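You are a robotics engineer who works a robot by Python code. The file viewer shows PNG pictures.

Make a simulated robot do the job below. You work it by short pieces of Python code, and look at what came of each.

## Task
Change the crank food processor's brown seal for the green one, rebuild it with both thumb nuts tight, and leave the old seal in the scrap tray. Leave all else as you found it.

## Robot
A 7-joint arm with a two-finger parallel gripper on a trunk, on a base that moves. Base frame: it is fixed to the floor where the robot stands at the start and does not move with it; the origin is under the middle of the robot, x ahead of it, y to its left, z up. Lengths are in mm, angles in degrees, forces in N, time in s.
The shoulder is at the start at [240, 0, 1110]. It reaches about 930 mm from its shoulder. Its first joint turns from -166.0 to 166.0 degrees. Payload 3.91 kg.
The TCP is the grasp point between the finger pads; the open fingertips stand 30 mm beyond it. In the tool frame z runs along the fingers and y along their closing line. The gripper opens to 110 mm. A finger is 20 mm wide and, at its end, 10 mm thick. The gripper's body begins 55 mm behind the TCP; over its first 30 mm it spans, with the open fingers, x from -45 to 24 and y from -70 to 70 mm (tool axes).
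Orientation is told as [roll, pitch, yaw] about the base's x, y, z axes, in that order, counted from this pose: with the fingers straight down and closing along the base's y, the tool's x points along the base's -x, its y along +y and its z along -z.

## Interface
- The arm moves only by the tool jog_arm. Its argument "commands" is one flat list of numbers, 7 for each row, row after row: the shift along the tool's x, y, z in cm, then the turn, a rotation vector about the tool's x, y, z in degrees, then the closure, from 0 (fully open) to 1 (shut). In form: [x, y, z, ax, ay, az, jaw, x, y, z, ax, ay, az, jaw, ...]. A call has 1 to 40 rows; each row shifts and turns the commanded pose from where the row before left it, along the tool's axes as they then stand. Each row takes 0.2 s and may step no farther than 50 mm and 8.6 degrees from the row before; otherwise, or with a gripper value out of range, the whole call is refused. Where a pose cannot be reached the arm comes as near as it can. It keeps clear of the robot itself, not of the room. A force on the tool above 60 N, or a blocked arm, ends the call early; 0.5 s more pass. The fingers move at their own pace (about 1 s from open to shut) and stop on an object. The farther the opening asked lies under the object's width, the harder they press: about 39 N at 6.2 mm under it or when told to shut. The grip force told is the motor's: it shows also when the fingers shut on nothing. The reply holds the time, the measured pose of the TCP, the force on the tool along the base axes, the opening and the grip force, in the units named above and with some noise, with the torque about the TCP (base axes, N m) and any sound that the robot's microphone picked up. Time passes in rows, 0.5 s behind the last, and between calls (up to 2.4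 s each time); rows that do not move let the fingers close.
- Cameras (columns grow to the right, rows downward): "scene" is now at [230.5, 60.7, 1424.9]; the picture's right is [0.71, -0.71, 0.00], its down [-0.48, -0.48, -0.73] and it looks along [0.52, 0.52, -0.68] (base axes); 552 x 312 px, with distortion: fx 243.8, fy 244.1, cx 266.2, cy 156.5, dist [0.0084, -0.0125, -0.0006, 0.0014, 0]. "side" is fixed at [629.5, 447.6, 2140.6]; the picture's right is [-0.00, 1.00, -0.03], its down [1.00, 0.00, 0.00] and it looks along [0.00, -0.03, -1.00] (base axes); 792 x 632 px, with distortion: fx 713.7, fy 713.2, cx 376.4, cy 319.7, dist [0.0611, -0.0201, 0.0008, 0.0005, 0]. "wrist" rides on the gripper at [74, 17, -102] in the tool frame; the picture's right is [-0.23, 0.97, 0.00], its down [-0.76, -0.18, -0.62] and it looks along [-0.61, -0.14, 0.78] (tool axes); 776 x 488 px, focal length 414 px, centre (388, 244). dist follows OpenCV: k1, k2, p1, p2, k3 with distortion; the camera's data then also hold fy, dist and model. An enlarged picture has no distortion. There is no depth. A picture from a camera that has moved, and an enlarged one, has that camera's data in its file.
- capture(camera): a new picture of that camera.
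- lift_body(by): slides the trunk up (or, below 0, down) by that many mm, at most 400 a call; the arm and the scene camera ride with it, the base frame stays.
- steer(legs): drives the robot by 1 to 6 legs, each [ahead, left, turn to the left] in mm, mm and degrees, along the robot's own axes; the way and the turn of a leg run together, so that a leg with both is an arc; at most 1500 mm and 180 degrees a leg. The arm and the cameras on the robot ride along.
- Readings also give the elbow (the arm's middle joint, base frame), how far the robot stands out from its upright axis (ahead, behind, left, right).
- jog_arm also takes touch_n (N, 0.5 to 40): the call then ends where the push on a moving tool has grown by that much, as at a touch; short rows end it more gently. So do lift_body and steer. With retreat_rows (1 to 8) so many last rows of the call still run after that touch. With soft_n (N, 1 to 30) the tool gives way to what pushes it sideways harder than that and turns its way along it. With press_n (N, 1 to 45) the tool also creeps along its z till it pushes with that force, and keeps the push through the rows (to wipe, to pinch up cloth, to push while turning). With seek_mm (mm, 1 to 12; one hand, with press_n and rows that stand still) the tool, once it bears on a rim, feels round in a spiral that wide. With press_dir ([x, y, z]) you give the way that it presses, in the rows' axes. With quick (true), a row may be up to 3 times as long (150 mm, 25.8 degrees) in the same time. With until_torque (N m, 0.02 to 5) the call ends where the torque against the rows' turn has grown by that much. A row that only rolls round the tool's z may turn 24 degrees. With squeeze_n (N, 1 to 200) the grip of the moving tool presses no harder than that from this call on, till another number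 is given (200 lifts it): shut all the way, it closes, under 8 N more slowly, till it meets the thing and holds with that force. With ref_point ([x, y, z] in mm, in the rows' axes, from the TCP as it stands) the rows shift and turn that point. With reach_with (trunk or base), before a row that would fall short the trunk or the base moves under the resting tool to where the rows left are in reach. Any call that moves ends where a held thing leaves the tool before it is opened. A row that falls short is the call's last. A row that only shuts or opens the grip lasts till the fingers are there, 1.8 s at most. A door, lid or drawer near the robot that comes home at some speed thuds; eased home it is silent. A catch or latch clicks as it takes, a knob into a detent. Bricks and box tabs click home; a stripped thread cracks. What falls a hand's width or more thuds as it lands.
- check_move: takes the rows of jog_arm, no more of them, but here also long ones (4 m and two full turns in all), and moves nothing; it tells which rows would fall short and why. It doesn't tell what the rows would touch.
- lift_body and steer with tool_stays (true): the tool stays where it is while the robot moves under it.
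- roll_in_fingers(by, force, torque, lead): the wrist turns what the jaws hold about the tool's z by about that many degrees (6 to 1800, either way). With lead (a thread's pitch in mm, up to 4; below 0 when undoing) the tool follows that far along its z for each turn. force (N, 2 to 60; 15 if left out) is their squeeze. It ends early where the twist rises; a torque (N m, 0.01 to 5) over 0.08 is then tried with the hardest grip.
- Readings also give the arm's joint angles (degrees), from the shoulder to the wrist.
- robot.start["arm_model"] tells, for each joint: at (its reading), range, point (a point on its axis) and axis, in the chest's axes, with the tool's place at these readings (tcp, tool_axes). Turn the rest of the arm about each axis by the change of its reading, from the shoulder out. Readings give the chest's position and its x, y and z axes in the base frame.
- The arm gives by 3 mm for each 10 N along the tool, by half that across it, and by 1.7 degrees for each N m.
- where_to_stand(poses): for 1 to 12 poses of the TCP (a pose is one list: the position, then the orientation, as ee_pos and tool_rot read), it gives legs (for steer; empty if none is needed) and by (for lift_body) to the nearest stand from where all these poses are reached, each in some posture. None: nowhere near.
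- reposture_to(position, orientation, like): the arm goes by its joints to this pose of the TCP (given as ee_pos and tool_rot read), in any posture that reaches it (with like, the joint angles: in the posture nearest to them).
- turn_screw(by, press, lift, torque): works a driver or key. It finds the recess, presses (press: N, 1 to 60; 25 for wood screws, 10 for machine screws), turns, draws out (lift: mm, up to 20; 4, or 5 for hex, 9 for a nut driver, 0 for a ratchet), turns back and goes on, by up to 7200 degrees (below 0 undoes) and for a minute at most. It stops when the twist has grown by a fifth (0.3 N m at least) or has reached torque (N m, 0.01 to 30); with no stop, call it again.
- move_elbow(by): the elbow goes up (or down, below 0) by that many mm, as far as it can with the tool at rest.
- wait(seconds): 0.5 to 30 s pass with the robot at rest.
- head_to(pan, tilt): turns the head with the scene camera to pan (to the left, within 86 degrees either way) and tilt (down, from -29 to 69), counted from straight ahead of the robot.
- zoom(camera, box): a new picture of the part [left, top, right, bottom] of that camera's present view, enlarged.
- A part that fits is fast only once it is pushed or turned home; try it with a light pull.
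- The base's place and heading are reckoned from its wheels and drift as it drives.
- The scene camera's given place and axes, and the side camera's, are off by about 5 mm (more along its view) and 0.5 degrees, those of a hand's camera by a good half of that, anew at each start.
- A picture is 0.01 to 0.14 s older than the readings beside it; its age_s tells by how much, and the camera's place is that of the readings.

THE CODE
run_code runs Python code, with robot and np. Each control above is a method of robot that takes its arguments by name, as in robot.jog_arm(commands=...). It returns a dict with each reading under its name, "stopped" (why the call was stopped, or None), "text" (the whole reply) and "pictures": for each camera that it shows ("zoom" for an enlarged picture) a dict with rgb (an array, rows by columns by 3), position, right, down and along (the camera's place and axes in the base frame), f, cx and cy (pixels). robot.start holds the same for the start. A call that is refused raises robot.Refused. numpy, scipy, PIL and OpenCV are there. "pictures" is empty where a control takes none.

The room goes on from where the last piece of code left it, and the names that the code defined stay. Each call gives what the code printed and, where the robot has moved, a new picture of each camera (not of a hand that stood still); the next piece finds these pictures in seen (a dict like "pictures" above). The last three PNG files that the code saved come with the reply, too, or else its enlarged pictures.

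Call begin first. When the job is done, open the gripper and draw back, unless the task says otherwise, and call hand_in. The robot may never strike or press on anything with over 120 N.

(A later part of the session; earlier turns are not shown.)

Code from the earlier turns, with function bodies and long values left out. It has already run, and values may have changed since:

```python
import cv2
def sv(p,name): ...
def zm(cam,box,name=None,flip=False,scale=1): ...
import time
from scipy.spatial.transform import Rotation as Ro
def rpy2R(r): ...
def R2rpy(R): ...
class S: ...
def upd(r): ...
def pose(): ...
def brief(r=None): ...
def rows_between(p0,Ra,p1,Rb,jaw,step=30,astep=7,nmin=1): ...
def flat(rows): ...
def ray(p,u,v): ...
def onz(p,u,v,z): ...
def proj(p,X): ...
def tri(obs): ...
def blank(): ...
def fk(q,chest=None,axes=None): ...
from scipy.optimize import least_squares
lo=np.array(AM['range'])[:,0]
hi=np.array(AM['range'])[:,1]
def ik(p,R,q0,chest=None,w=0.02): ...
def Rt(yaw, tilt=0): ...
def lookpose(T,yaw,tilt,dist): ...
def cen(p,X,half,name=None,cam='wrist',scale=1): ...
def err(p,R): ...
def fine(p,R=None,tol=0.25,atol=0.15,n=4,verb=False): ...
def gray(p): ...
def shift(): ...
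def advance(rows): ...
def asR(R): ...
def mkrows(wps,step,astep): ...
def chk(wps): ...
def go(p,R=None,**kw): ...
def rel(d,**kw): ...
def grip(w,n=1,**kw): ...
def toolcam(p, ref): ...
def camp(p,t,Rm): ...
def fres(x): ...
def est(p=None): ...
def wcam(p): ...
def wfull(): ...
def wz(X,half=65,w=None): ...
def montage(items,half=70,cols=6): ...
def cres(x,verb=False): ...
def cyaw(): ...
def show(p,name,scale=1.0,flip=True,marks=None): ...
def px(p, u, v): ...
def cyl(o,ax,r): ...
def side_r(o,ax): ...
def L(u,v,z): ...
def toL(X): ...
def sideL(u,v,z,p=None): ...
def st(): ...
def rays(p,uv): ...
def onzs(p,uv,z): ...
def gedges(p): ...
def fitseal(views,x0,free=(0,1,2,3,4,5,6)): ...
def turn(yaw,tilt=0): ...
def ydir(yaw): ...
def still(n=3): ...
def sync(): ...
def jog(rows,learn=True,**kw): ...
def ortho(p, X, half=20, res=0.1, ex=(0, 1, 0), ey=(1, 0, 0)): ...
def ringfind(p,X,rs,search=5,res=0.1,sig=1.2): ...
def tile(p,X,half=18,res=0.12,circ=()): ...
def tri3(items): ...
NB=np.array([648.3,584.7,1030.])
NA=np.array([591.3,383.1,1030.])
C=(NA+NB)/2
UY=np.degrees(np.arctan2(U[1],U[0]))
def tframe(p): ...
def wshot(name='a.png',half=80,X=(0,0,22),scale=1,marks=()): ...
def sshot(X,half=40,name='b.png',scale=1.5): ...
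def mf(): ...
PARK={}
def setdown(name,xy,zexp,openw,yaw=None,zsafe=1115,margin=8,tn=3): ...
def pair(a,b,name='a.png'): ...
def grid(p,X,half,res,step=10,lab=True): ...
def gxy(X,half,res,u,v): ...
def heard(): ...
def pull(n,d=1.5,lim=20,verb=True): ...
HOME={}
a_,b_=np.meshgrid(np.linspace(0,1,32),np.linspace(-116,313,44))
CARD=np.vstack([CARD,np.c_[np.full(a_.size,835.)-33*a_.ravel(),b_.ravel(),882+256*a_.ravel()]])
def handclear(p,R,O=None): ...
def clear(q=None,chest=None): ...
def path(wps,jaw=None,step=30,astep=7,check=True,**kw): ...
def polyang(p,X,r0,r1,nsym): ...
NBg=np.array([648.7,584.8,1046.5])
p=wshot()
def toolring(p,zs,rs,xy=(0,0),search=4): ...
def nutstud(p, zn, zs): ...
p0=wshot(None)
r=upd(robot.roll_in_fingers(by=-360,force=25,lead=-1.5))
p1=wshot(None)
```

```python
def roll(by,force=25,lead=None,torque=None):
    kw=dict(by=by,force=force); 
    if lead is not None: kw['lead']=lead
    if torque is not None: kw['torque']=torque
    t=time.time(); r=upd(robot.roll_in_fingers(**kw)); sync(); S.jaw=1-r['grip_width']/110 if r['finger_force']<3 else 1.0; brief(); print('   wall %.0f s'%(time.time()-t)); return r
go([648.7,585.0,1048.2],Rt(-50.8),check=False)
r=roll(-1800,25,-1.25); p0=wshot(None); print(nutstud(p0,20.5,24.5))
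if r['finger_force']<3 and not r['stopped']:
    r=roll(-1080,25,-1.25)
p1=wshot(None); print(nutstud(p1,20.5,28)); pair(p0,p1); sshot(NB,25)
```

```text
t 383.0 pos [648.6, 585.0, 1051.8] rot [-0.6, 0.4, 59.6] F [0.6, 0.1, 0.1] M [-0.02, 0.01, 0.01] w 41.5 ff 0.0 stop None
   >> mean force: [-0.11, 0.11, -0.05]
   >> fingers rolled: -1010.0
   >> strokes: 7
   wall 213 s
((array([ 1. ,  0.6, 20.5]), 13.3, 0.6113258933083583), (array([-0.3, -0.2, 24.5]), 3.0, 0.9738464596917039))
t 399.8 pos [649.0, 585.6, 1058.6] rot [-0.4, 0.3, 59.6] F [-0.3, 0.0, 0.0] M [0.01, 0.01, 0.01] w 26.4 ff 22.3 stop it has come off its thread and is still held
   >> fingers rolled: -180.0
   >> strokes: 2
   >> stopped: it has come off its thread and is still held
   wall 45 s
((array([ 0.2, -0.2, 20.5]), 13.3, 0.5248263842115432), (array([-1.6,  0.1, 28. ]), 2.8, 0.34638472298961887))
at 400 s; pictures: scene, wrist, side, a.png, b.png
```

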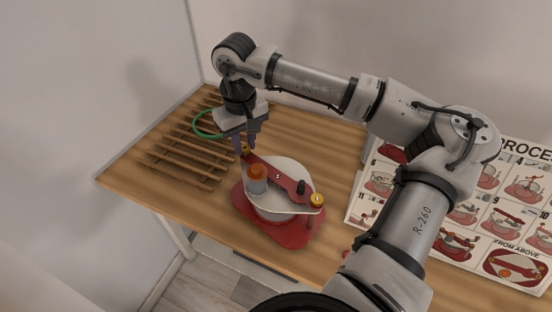

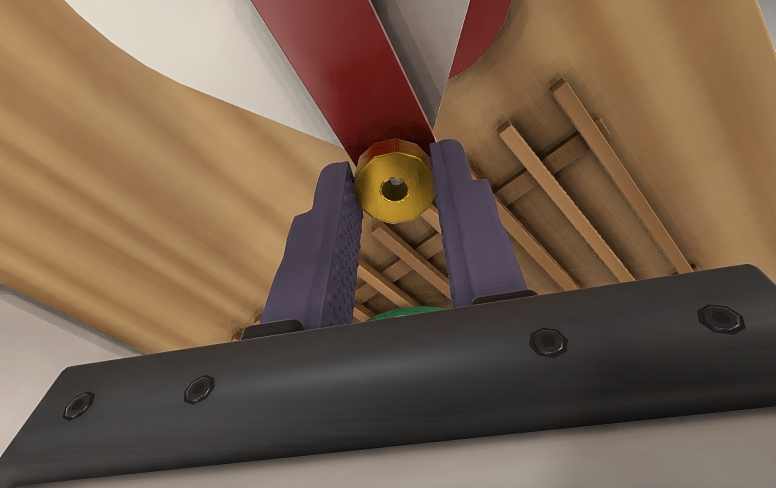

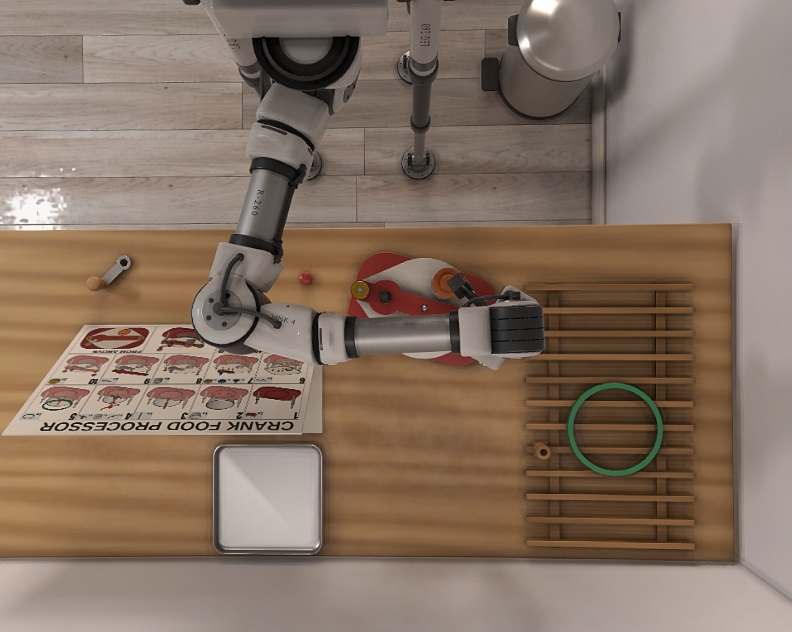

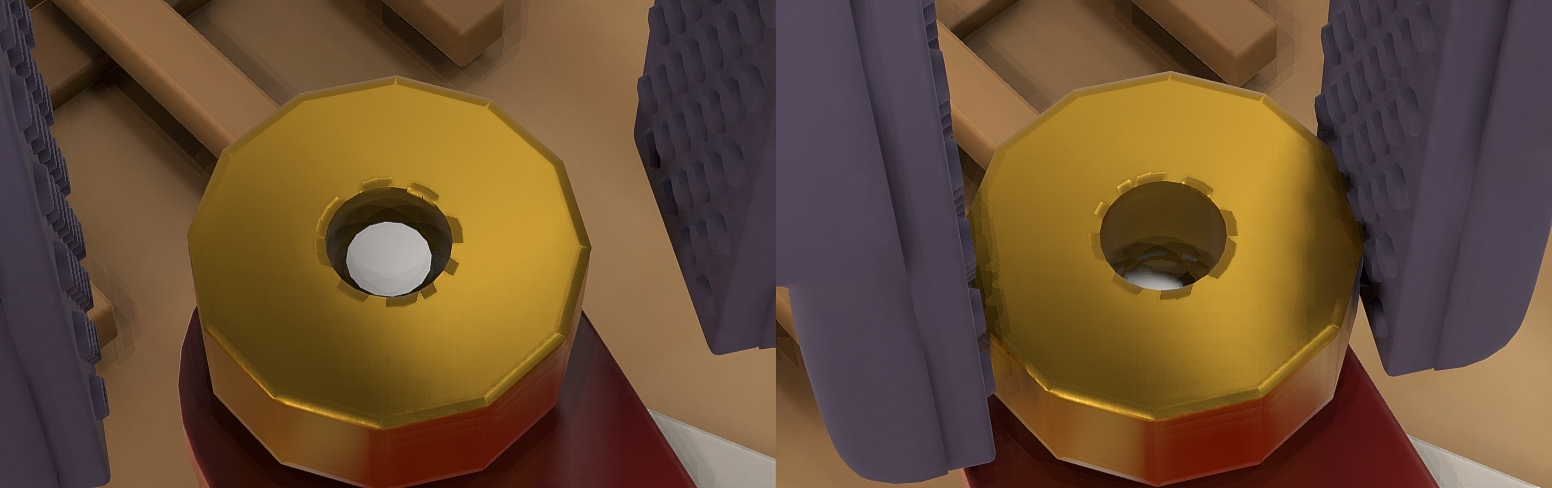

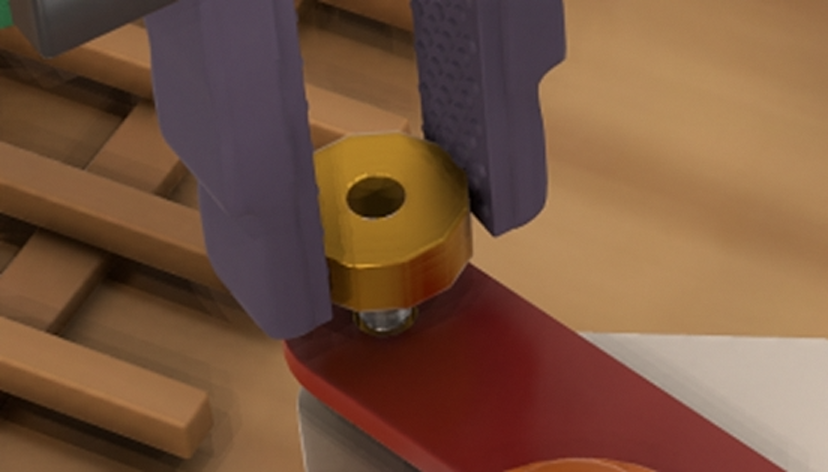

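```python
def touchdown(zexp,margin=6,tn=4,step=1.5,verify=True):
    # go down to a real touch: it must hold up under a further small push
    keep=(S.cp.copy(),S.cR.copy(),S.n)
    for k in range(6):
        go([S.cp[0],S.cp[1],zexp-margin],step=step,touch_n=tn,learn=False,check=False)
        hit=not S.ok
        if hit: S.cp[:2]=keep[0][:2]; S.cR=keep[1].copy(); S.n=3
        if not hit: still(); print('no touch',S.last['ee_pos'],mf()); return False
        if not verify: return True
        jog([[0,0,.15,0,0,0,S.jaw]]+[[0,0,0,0,0,0,S.jaw]]*3,learn=False); f=mf(); print('touch',S.last['ee_pos'],f)
        if f[2]>1.8:
            jog([[0,0,-.1,0,0,0,S.jaw]]+[[0,0,0,0,0,0,S.jaw]]*2,learn=False); return True
    return False
def setdown(name,xy,zexp,openw,yaw=None,zsafe=1115,margin=6,tn=4,half=80):
    go([S.cp[0],S.cp[1],max(S.cp[2],zsafe)],step=15)
    if yaw is not None: turn(yaw)
    go([xy[0],xy[1],S.cp[2]],step=25)
    go([xy[0],xy[1],zexp+40],step=25); go([xy[0],xy[1],zexp+margin],step=10); c=clear()
    if not touchdown(zexp,margin,tn): raise RuntimeError('no touch')
    print('down',S.last['ee_pos'],mf(),'clear',c)
    held=wshot(None,half); grip(openw); still(2); after=wshot(None,half)
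    PARK[name]=dict(p=S.cp.copy(),R=S.cR.copy(),w=openw,held=held,after=after)
    rel([0,0,12],step=4); rel([0,0,30],step=15)
    return held,after
pull(5,2.5,8); go([649,585,1090],Rt(59.6),step=8,check=False)
a,b=setdown('nutB',(575,140),914.5,40,yaw=-90); pair(a,b); st()
```

```text
0 [649.7, 585.7, 1060.0] [-0.51  0.18 -0.99] 26.5 []
1 [649.3, 585.4, 1063.4] [ 0.01 -0.2  -1.14] 26.5 []
2 [649.9, 585.3, 1065.0] [-0.12 -0.03 -0.02] 26.5 []
3 [649.4, 585.1, 1068.9] [-0.17 -0.17 -0.37] 26.5 []
4 [649.3, 585.3, 1070.1] [-0.32  0.43 -0.3 ] 26.5 []
STOPPED: stopped in row 6: the force on the tool changed by as much as was aske 
touch [575.6, 140.2, 915.3] [0.04 0.7  2.56]
down [575.6, 140.2, 915.3] [ 0.17 -0.21  0.04] clear [92, 187]
t 423.5 pos [576.7, 141.6, 956.4] rot [0.1, -0.1, -89.7] F [-0.3, -0.1, 0.1] M [0.02, 0.01, 0.01] w 40.1 ff 0.1 stop None
   >> joints allow a turn about the tool's z of: [230.0, -110.0]
   q [101.0, 92.3, -90.0, 134.6, -88.4, 88.3, -56.6] elbow [258.3, -26.9, 1172.2] clear card/proc [112, 195]
at 424 s; pictures: scene, wrist, side, a.png
```

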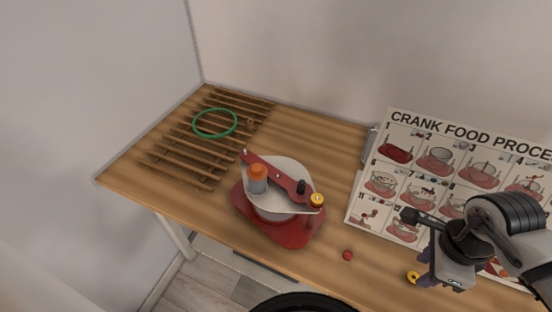

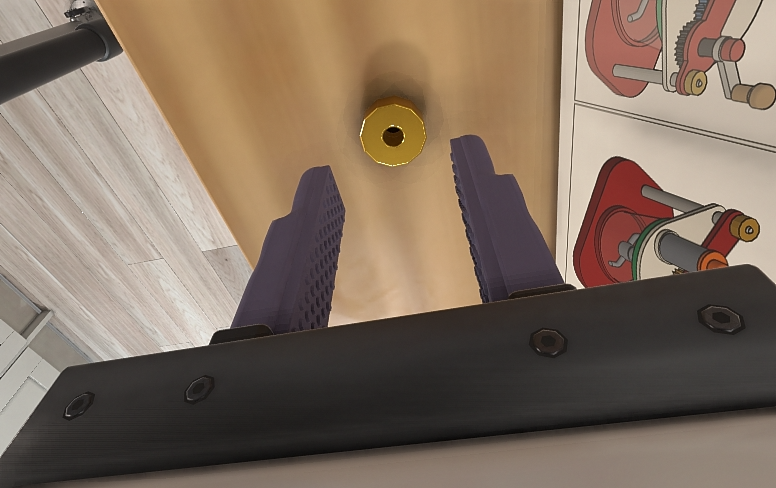

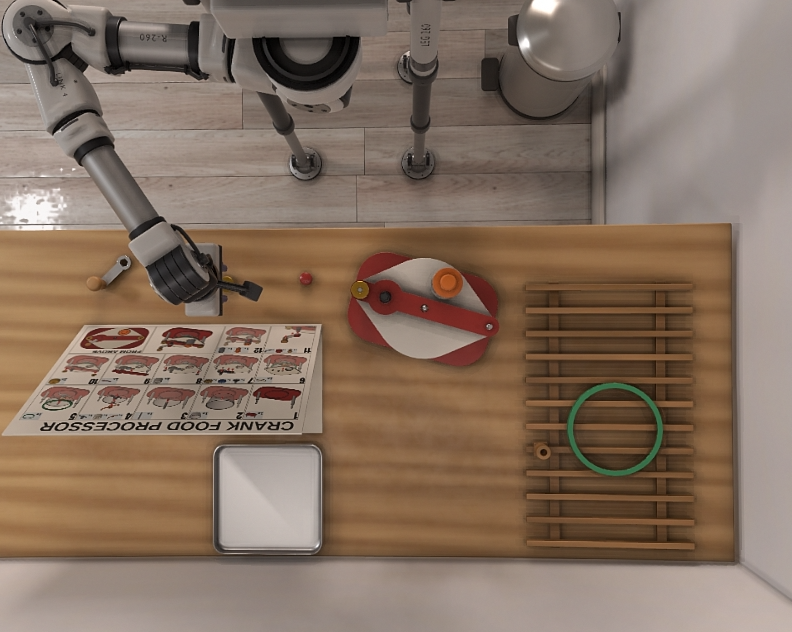

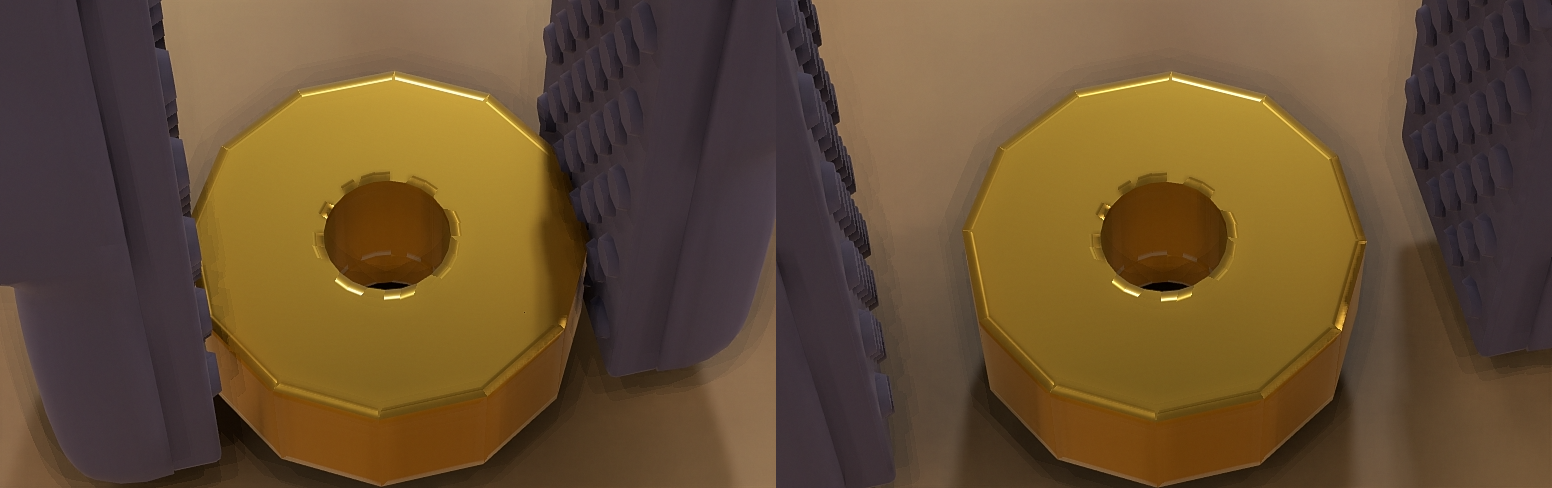

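```python
go([575,140,1115]); path([([575,280,1115],Rt(-105)),([NA[0],NA[1],1115],Rt(-105)),([NA[0],NA[1],1088],Rt(-105))]); still(2)
p=wz(NA); f1=ringfind(p,NA,[2.8,2.9,3.0],3); print(f1,polyang(p,NA-[0,0,3.5],12.5,14.5,12))
turn(-195); still(2); p2=wz(NA); f2=ringfind(p2,NA,[2.8,2.9,3.0],3); print(f2,polyang(p2,NA-[0,0,3.5],12.5,14.5,12))
turn(-20); still(2); p3=wz(NA); f3=ringfind(p3,NA,[2.8,2.9,3.0],3); print(f3,polyang(p3,NA-[0,0,3.5],12.5,14.5,12))
print(tri3([(p,f1[0]),(p2,f2[0]),(p3,f3[0])])); turn(-105); st(); blank()
```

```text
(array([ 591.3,  383.7, 1030. ]), 2.9, 0.7422072942846281) (np.float32(-1.075376), np.float32(0.70011425))
(array([ 591.5,  382.4, 1030. ]), 2.9, 0.8043082815880687) (np.float32(-0.91441745), np.float32(0.7299582))
(array([ 590.9,  381.9, 1030. ]), 2.9, 0.9222425615694112) (np.float32(-1.0450457), np.float32(0.73613524))
(array([ 591.11,  382.5 , 1028.97]), [0.73, 0.12, 0.83])
t 441.3 pos [592.2, 383.3, 1090.3] rot [-0.1, 0.1, -105.2] F [-0.2, 0.5, 0.7] M [-0.01, 0.02, -0.02] w 40.1 ff 0.1 stop None
   >> joints allow a turn about the tool's z of: [70.0, -180.0]
   q [63.9, 108.5, -70.7, 135.7, -63.4, 89.4, 0.2] elbow [467.5, 41.5, 1284.5] clear card/proc [179, 104]
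at 441 s; pictures: scene, wrist, side, z.png
```

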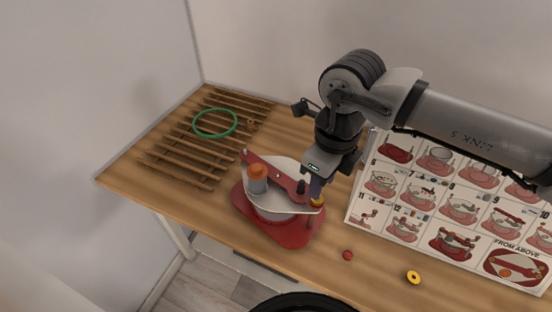

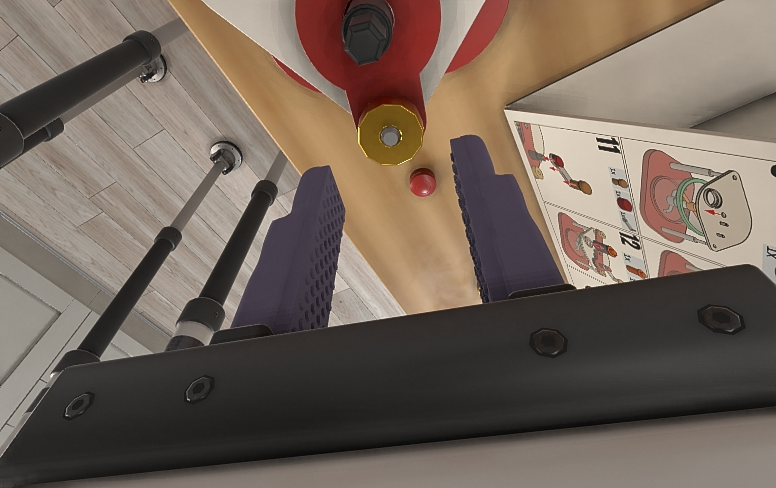

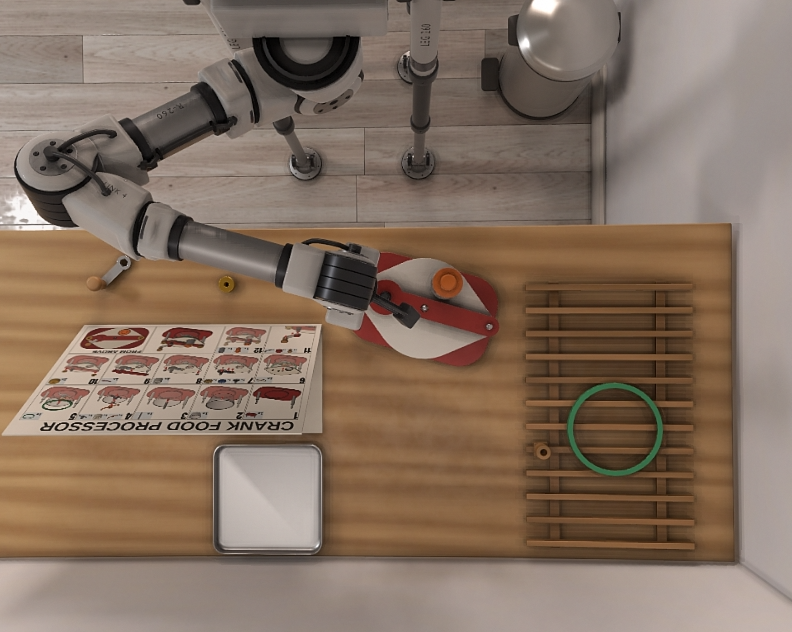

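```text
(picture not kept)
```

```python
def spin(deg,lead=0,per=15,jaw=None,**kw):
    # deg>0: clockwise from above (about the tool's z)
    n=int(np.ceil(abs(deg)/per)); j=S.jaw if jaw is None else jaw
    return jog([[0,0,lead*deg/360/n/10,0,0,deg/n,j]]*n,learn=False,**kw)
def unstroke(n,sq=25,verb=True):
    for i in range(n):
        grip(0,1,squeeze_n=sq); w=S.last['grip_width']
        spin(-90,1.25); f,m=S.last['ft_force'],S.last['moment']; ok=S.ok; pos=S.last['ee_pos']
        if verb: print(i,w,pos,f,m,heard())
        if not ok or np.linalg.norm(f)>15: return False
        grip(35); spin(90,0,per=22.5)
    return True
NAg=np.array([591.2,382.8,1046.5]); grip(35); turn(-151); go(NAg+[0,0,18],Rt(-151)); go(NAg,step=4,touch_n=4); still(); brief()
a=wshot(None)
if S.ok: unstroke(4,40)
b=wshot(None); pair(a,b)
```

```text
t 446.5 pos [590.5, 383.0, 1046.5] rot [-0.1, 0.1, -151.0] F [-0.4, -0.8, 0.4] M [0.02, -0.03, 0.0] w 35.4 ff 0.1 stop None
   >> mean force: [-0.19, -0.01, 0.09]
   >> joints allow a turn about the tool's z of: [130.0, -220.0]
0 26.4 [592.5, 382.6, 1046.5] [0.3, 0.5, -0.4] [0.0, -0.02, -0.03] []
1 26.0 [591.7, 382.9, 1048.6] [-4.4, 1.2, -0.1] [0.02, -0.01, -0.04] []
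2 26.2 [590.7, 384.0, 1048.6] [-4.5, 4.5, 0.0] [0.09, 0.32, -0.03] []
3 26.1 [590.8, 383.8, 1048.4] [-3.0, 2.8, -0.3] [-0.05, 0.23, -0.03] []
at 465 s; pictures: scene, wrist, side, a.png
```

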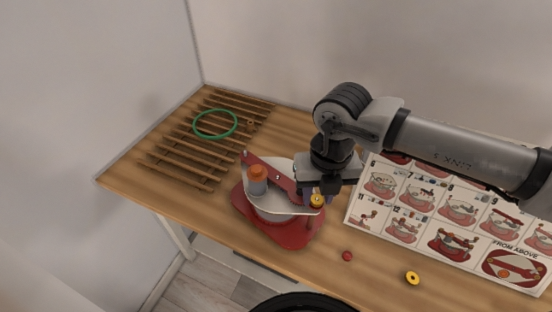

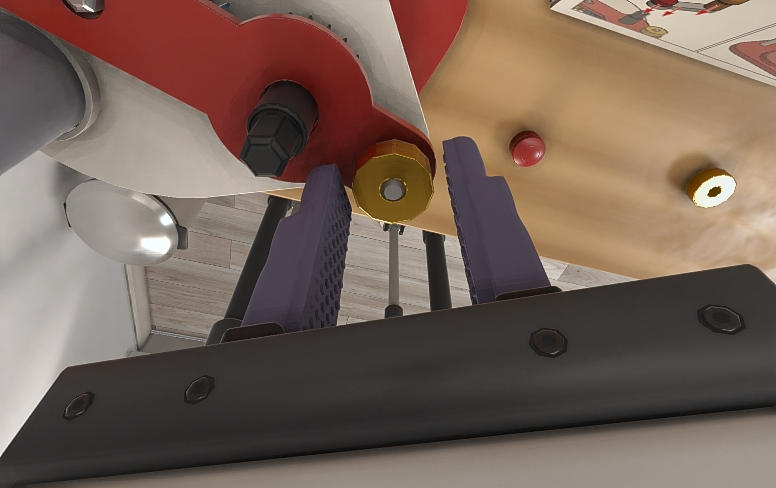

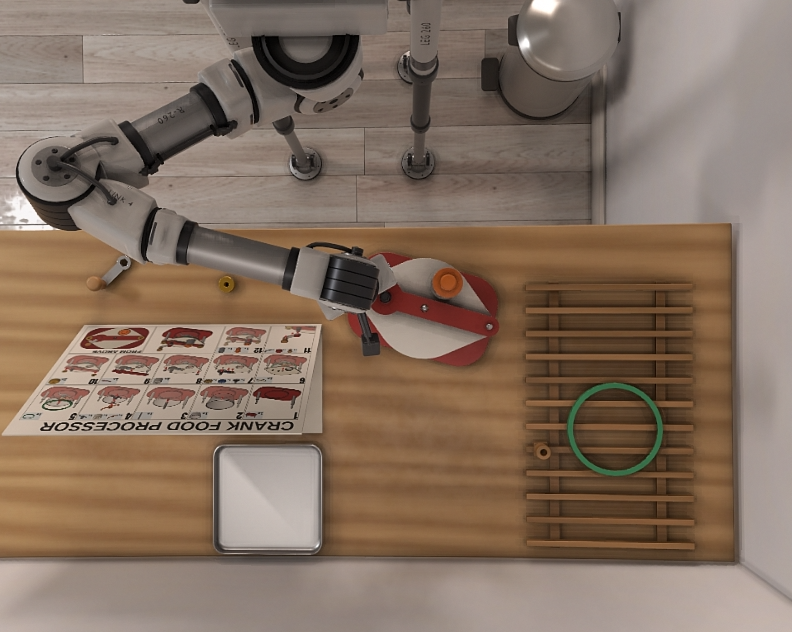

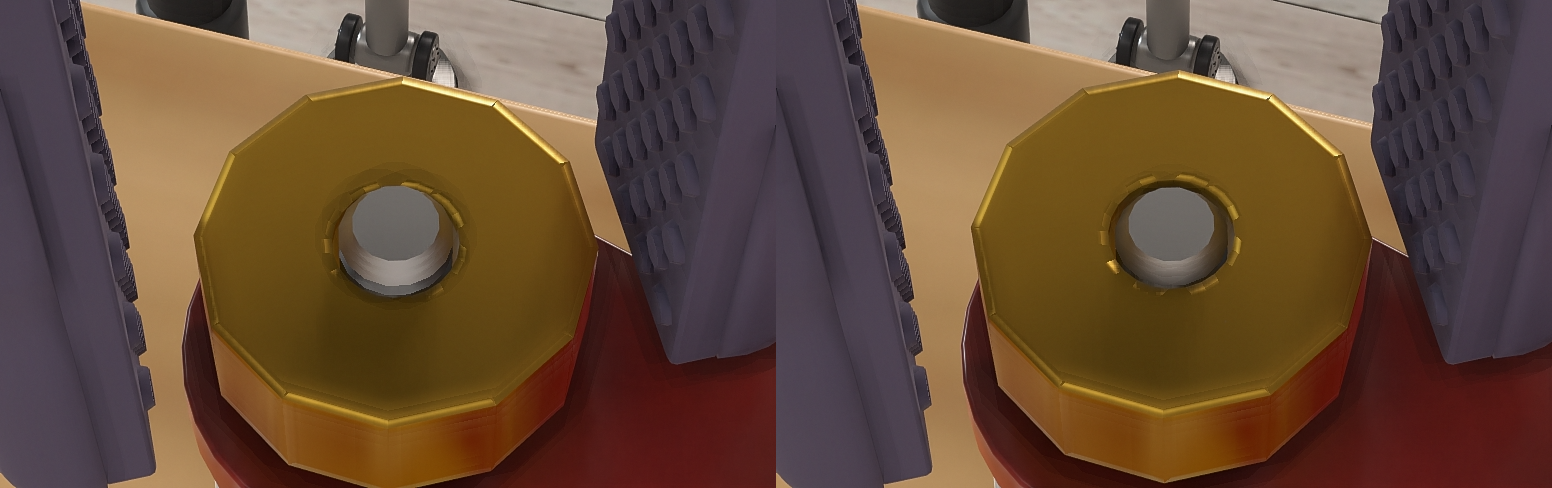

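```python
ok=unstroke(13,25,verb=False); print(ok); brief()
free=False
for k in range(6):
    if not ok: break
    grip(0,1,squeeze_n=25); spin(-90,1.25); still(3); f0=mf(); n=0
    for i in range(3):
        jog([[0,0,-.12,0,0,0,1]]+[[0,0,0,0,0,0,1]]*3,learn=False); n+=1; f=mf(); print(k,i,S.last['ee_pos'],f-f0,heard())
        if f[2]-f0[2]<-4: break
    else: free=True; break
    jog([[0,0,.12*n,0,0,0,1]],learn=False); grip(35); spin(90,0,per=22.5)
if free: free=pull(6,2.5,7)
print(free); wshot(); 
```

```text
True
t 529.8 pos [591.5, 382.5, 1056.6] rot [0.2, 0.1, -151.1] F [0.4, 0.0, -1.0] M [0.0, 0.0, -0.01] w 35.1 ff 0.1 stop None
   >> joints allow a turn about the tool's z of: [130.0, -220.0]
0 0 [592.0, 382.2, 1058.2] [ 0.54 -0.21 -0.75] []
0 1 [590.8, 382.5, 1061.1] [ 0.26 -0.02 -0.75] []
0 2 [590.8, 382.4, 1060.8] [-1.21 -1.68 -1.85] []
0 [591.2, 382.8, 1064.1] [-1.96  2.79 -1.6 ] 26.4 []
1 [592.1, 382.4, 1067.2] [-0.95  1.06 -1.12] 26.4 []
2 [592.8, 382.6, 1068.9] [-0.45 -0.22 -0.67] 26.4 []
3 [591.8, 382.7, 1071.5] [-0.12 -0.35 -0.3 ] 26.4 []
4 [592.5, 382.8, 1073.8] [-0.11  0.07 -1.02] 26.4 []
5 [591.8, 382.6, 1076.4] [ 0.17 -0.2  -0.54] 26.4 []
True
at 540 s; pictures: scene, wrist, side, a.png
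```

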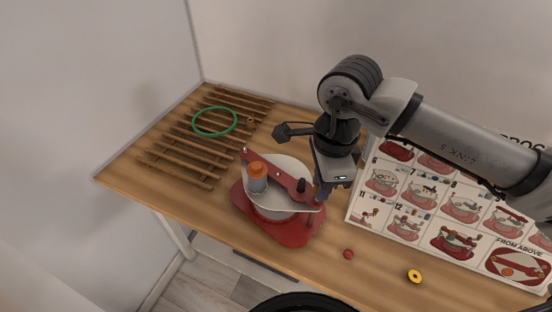

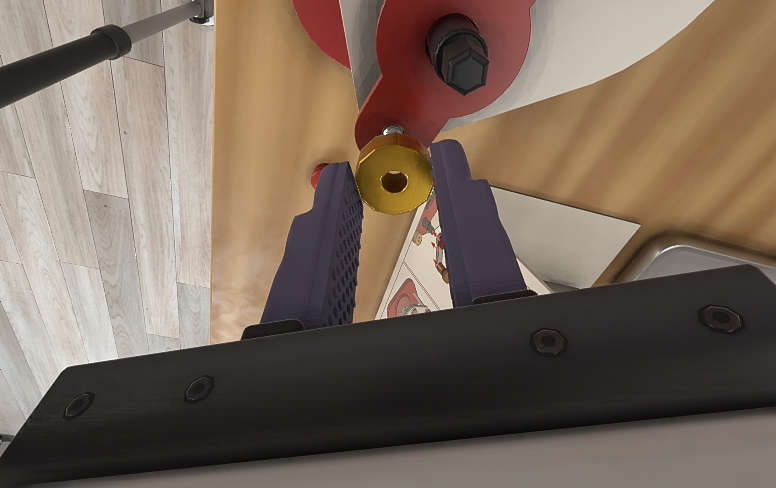

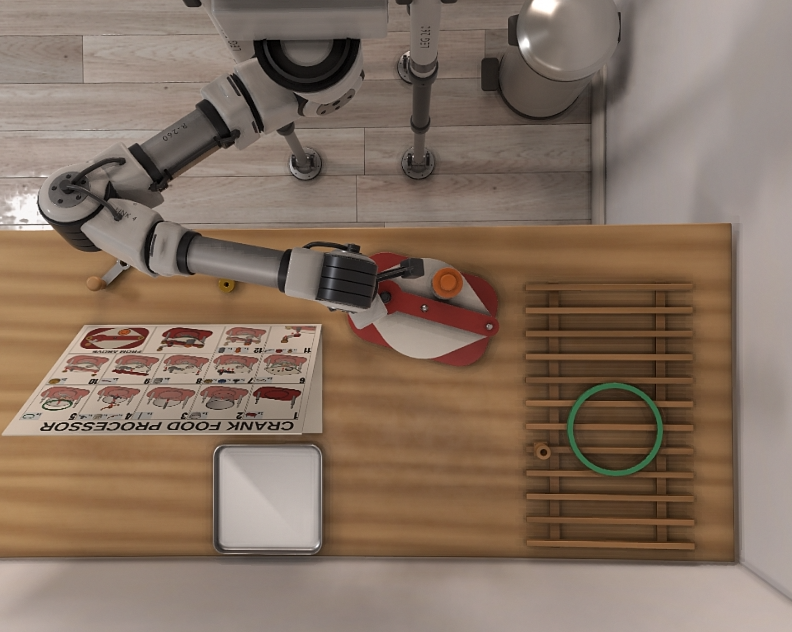

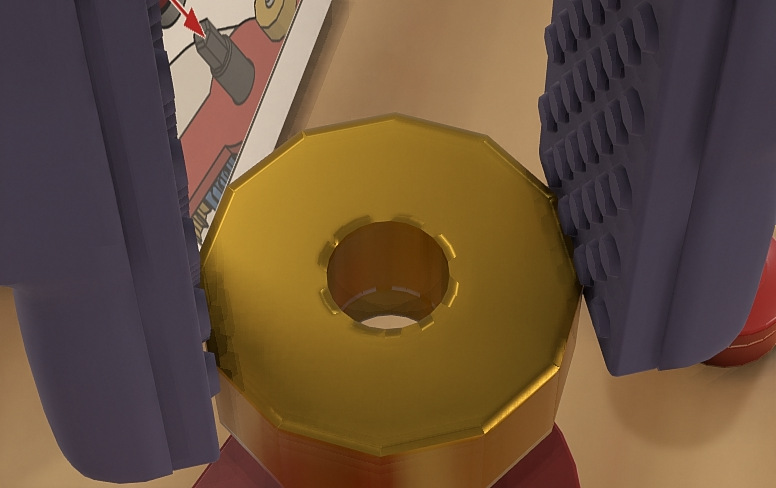

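```python
sync(); rel([0,0,10],step=5)
a,b=setdown('nutA',(578,208),919.5,40,yaw=-90,margin=7); pair(a,b); st()
```

```text
STOPPED: stopped in row 7: the force on the tool changed by as much as was aske 
touch [578.3, 209.2, 919.9] [ 0.51 -1.43  2.99]
down [578.3, 209.3, 919.9] [ 0.85 -1.25  3.13] clear [96, 123]
t 554.3 pos [577.4, 210.0, 963.2] rot [-0.2, 0.2, -90.0] F [0.3, -0.2, -0.2] M [0.04, 0.0, 0.02] w 40.3 ff 0.1 stop None
   >> joints allow a turn about the tool's z of: [210.0, -130.0]
   q [93.1, 94.6, -90.0, 140.0, -86.8, 86.4, -43.0] elbow [307.8, -28.6, 1187.7] clear card/proc [115, 131]
at 554 s; pictures: scene, wrist, side, a.png
```

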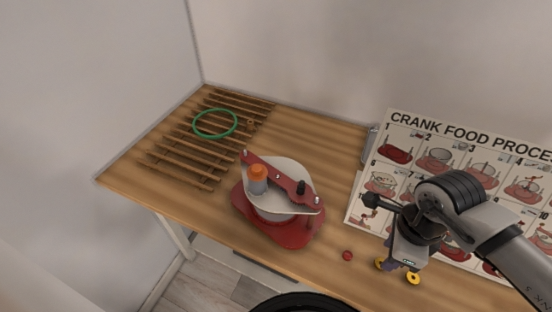

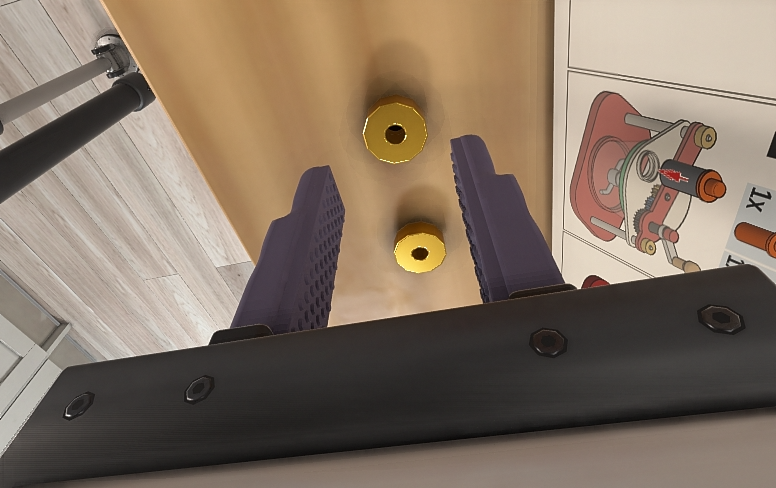

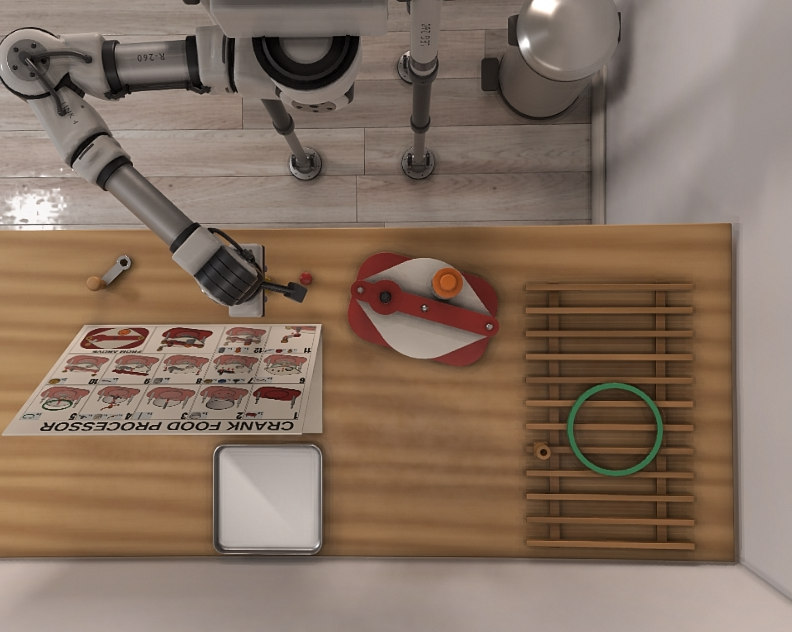

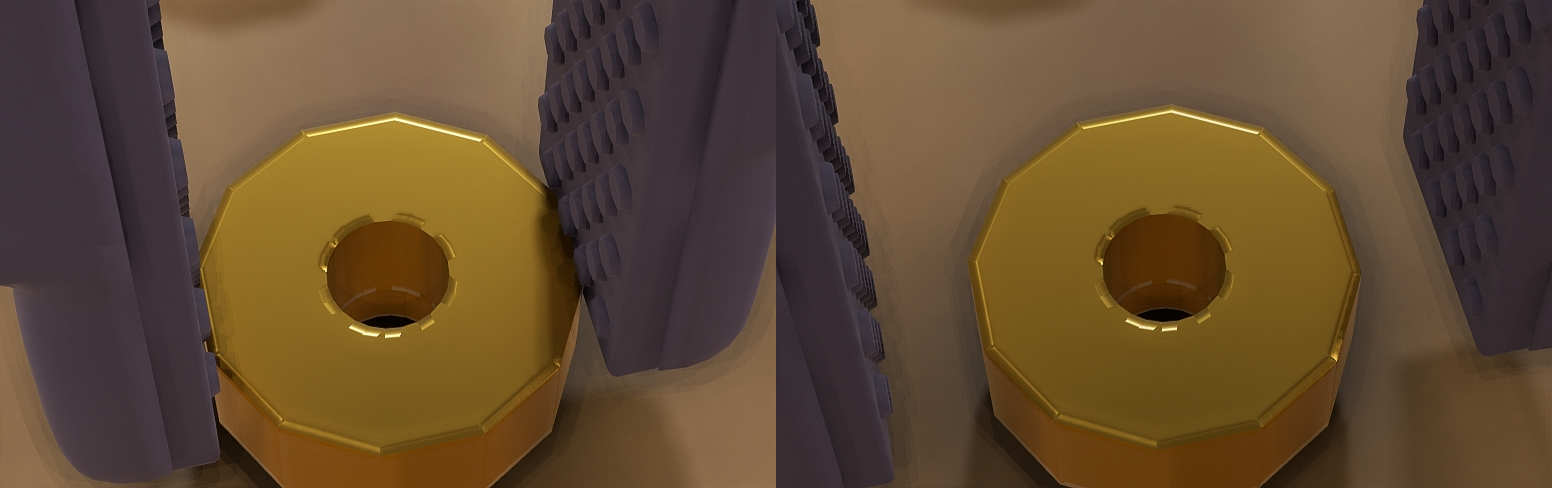

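```python
YB=UY-180; BR=L(-17,0,1035.5); print(YB,BR)
go([S.cp[0],S.cp[1],1115]); path([([580,330,1115],Rt(YB)),([BR[0],BR[1],1115],Rt(YB))]); grip(40); go(BR+[0,0,30],step=10); still(2)
p=wz(L(-25,0,1011.5),150); 
print('centre hole',ringfind(p,L(0,0,1011.5),np.arange(5.4,6.6,.1),3),L(0,0,1011.5))
go(BR+[0,0,10],step=8); go(BR,step=3,touch_n=4); still(); brief()
p=wshot('a.png',170,(-5,0,24),1.5)
print('centre hole',ringfind(p,L(0,0,1011.5),np.arange(5.4,6.6,.1),3))
```

```text
-105.78761877943796 [ 615.17  467.54 1035.5 ]
centre hole (array([ 619.4,  483.6, 1011.5]), 6.399999999999997, 0.792104796425415) [ 619.8  483.9 1011.5]
t 563.5 pos [614.9, 467.7, 1036.7] rot [0.1, -0.2, -105.7] F [1.1, 0.2, 0.8] M [-0.02, 0.01, 0.02] w 40.3 ff 0.1 stop None
   >> mean force: [0.12, 0.0, -0.17]
   >> joints allow a turn about the tool's z of: [160.0, -190.0]
centre hole (array([ 619. ,  482.5, 1011.5]), 6.399999999999997, 0.6376989039758251)
at 564 s; pictures: scene, wrist, side, a.png
```

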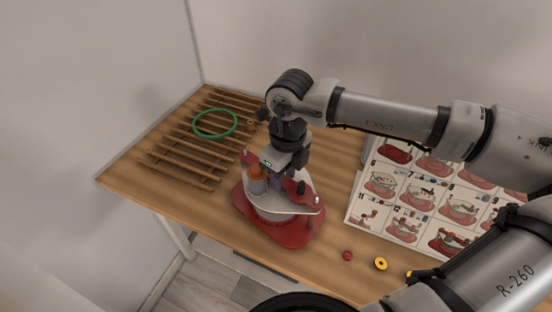

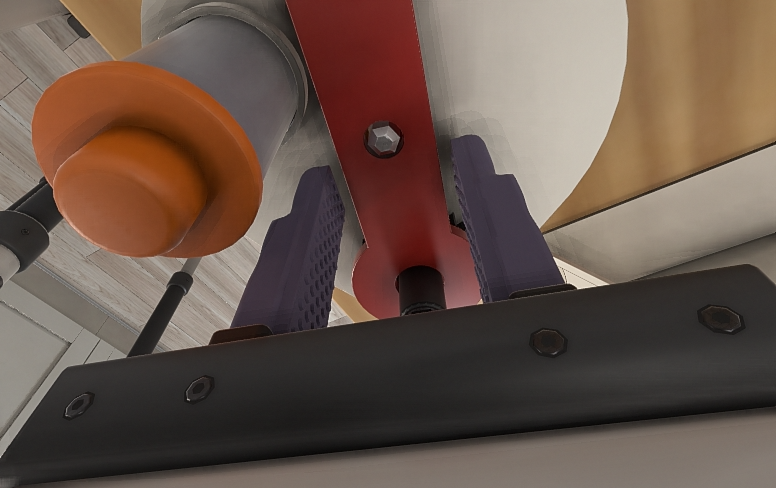

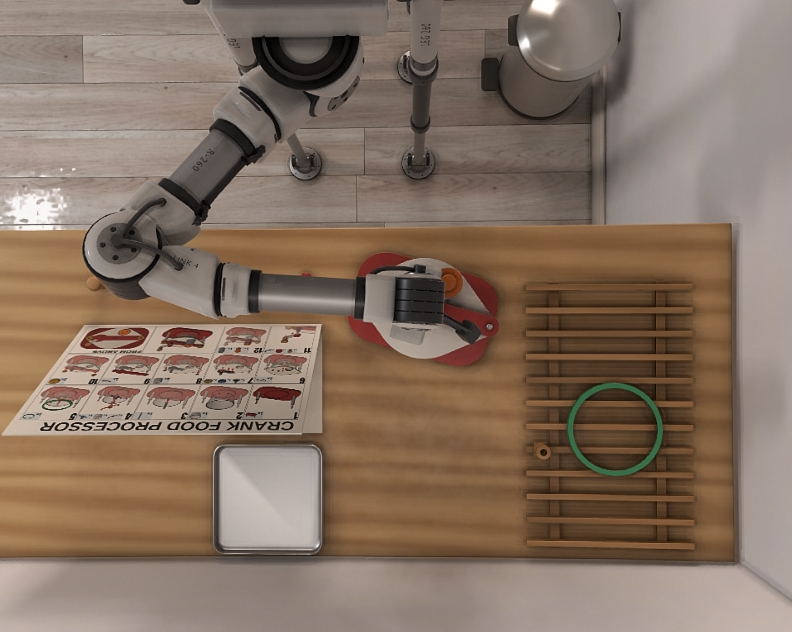

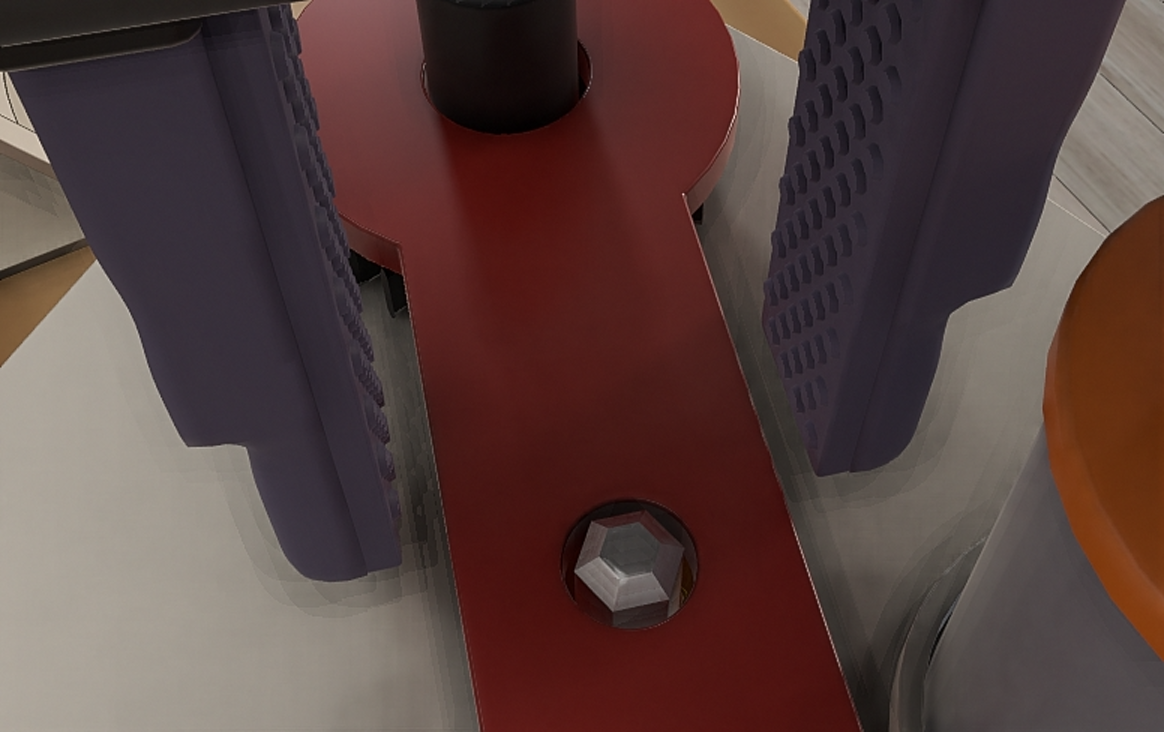

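```python
rel([0,0,-1]); grip(0,1,squeeze_n=40); still(); brief(); b=wshot(None,170,(-5,0,24))
HOME['bridge']=dict(p=S.cp.copy(),R=S.cR.copy(),held=b,meas=pose())
ok=pull(5,2,7) and pull(10,4,7)
c=wshot(None,170,(-5,0,24)); pair(b,c); sshot(C,60)
```

```text
t 565.5 pos [615.4, 467.2, 1034.8] rot [0.1, -0.1, -105.7] F [-0.1, -0.2, -0.4] M [-0.01, 0.0, -0.02] w 31.0 ff 39.0 stop None
   >> mean force: [0.0, 0.36, 0.08]
   >> joints allow a turn about the tool's z of: [160.0, -190.0]
0 [614.9, 468.1, 1036.4] [ 0.03 -0.29 -0.42] 31.0 []
1 [614.3, 467.7, 1038.6] [ 0.16 -0.19 -0.51] 31.0 []
2 [615.3, 467.1, 1038.9] [-0.19  0.42 -1.17] 31.0 []
3 [615.1, 468.2, 1041.9] [ 0.25 -0.3  -0.78] 31.0 []
4 [615.8, 467.6, 1045.6] [ 0.02  0.07 -1.37] 31.0 []
0 [614.5, 467.6, 1047.4] [-0.07  0.46 -1.29] 31.0 []
1 [615.8, 467.1, 1051.8] [-0.1  -0.17 -1.05] 31.0 []
2 [614.0, 468.5, 1057.0] [ 0.08 -0.03 -1.03] 31.0 []
3 [615.8, 467.5, 1060.1] [-0.27 -0.22 -0.55] 31.0 []
4 [615.2, 467.7, 1064.7] [-0.37  0.1  -1.37] 31.0 []
5 [615.6, 467.7, 1068.0] [-0.32  0.58 -1.4 ] 31.0 []
6 [615.5, 467.5, 1071.4] [ 0.12 -0.32 -1.51] 31.0 []
7 [615.1, 467.6, 1075.1] [ 0.12  0.01 -1.02] 31.0 []
8 [615.7, 468.4, 1079.4] [-0.28  0.05 -0.98] 31.0 []
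9 [615.3, 467.0, 1084.0] [-0.17 -0.09 -0.87] 31.0 []
at 576 s; pictures: scene, wrist, side, a.png, b.png
```

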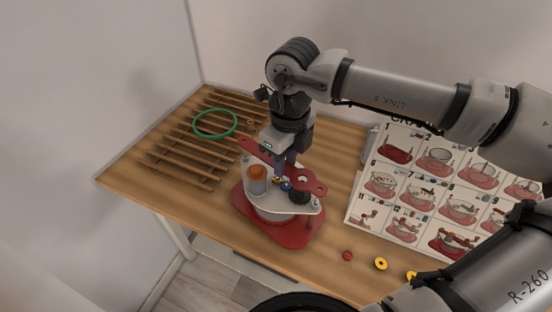

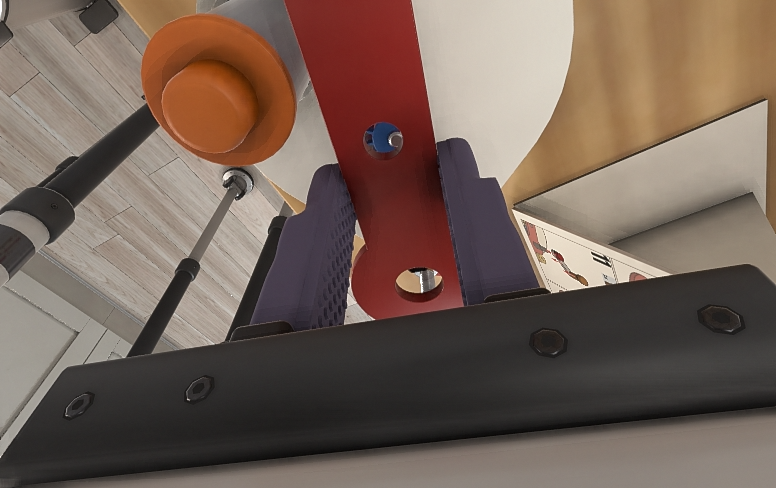

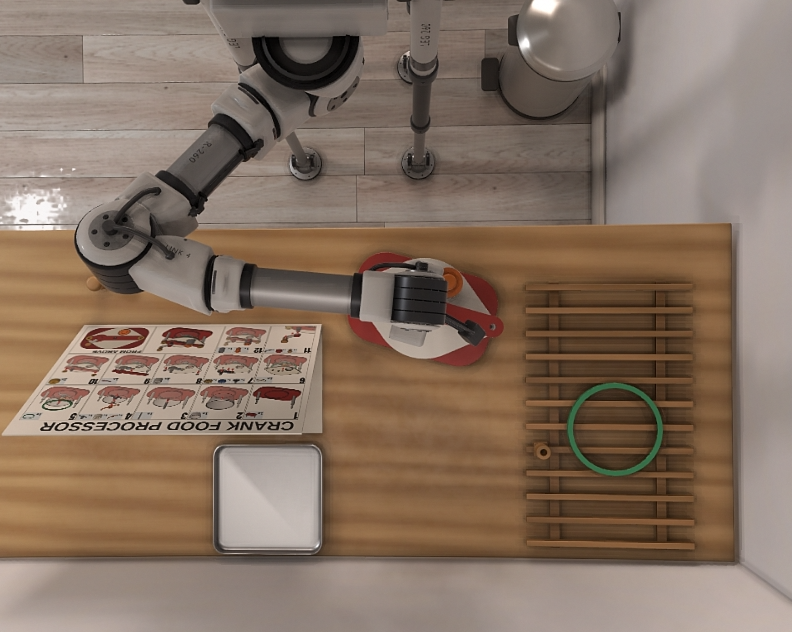

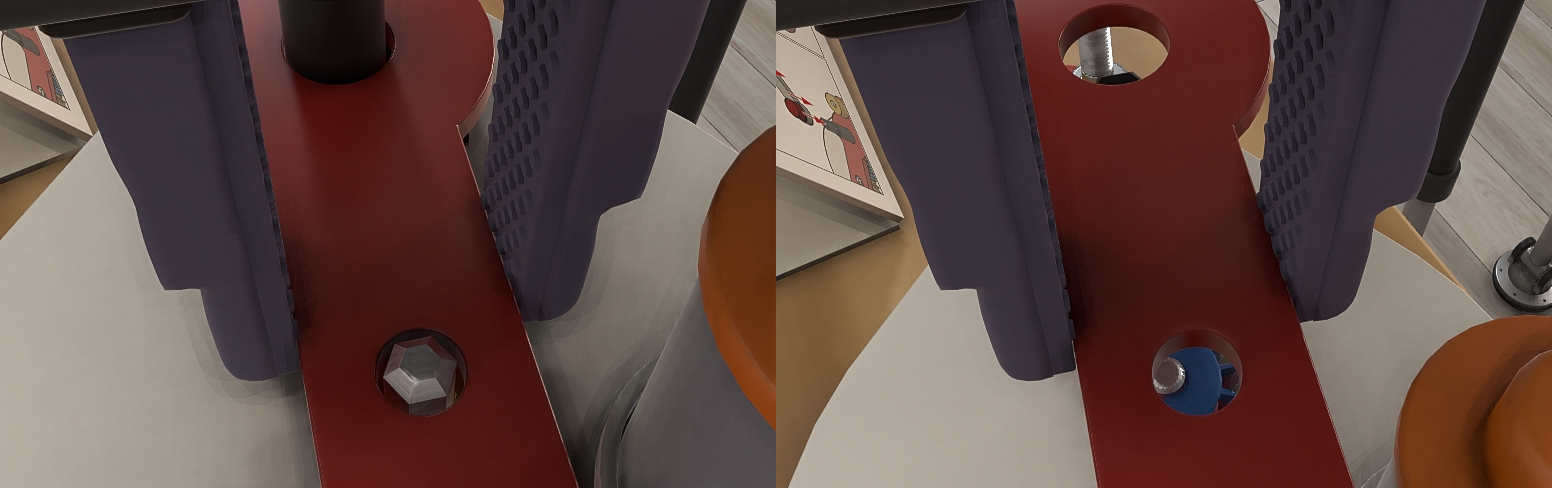

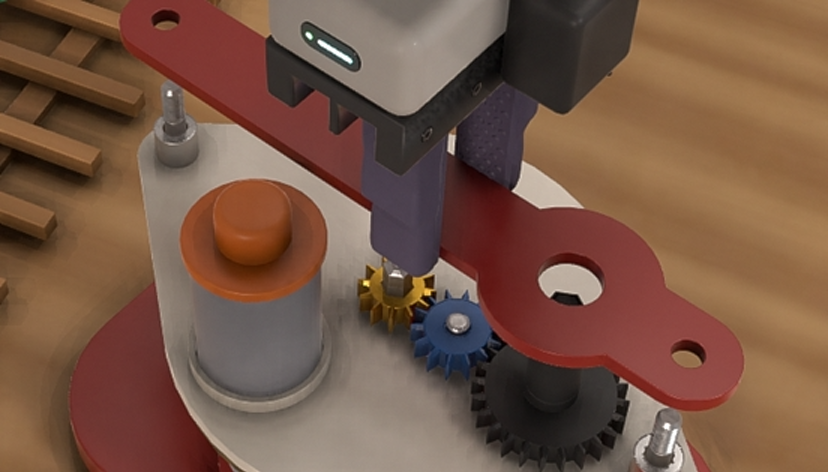

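```python
def predict(p,R,dz=(0,40)):
    out=[]
    for d in dz:
        ze=S.last['chest position'][2]+d; q0=np.array(S.last['joint angles'],float)
        def f(q):
            a,b,P=fk(q); return np.r_[a-p,np.degrees(Ro.from_matrix(b@R.T).as_rotvec())*3,0.3*(P[3][2]-ze),0.01*(q-q0)]
        s=least_squares(f,np.clip(q0,lo+1,hi-1),bounds=(lo,hi)); out.append((clear(s.x),round(float(np.linalg.norm(s.fun[:6])),1),fk(s.x)[2][3].round().tolist()))
    return out
pr=predict(np.array([775,505,909.]),S.cR); print(pr)
if pr[0][0][0]>25 and pr[0][0][1]>20:
    a,b=setdown('bridge',(775,505),910,42,zsafe=1120,half=170); pair(a,b); st()
```

```text
[([28, 53], 0.0, [620.0, 182.0, 1160.0]), ([40, 65], 0.0, [621.0, 189.0, 1200.0])]
STOPPED: stopped in row 7: the force on the tool changed by as much as was aske 
touch [774.2, 506.8, 910.3] [-0.35  0.92  2.29]
down [774.2, 506.8, 910.3] [0.25 0.   0.07] clear [38, 63]
t 588.6 pos [775.4, 505.1, 950.3] rot [0.1, -0.1, -105.7] F [-0.7, -0.3, 0.5] M [0.01, -0.01, -0.04] w 42.2 ff 0.2 stop None
   >> joints allow a turn about the tool's z of: [180.0, -160.0]
   q [30.0, 97.6, -96.9, 100.3, -83.7, 81.9, -4.8] elbow [615.4, 182.1, 1203.4] clear card/proc [51, 83]
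at 589 s; pictures: scene, wrist, side, a.png
```

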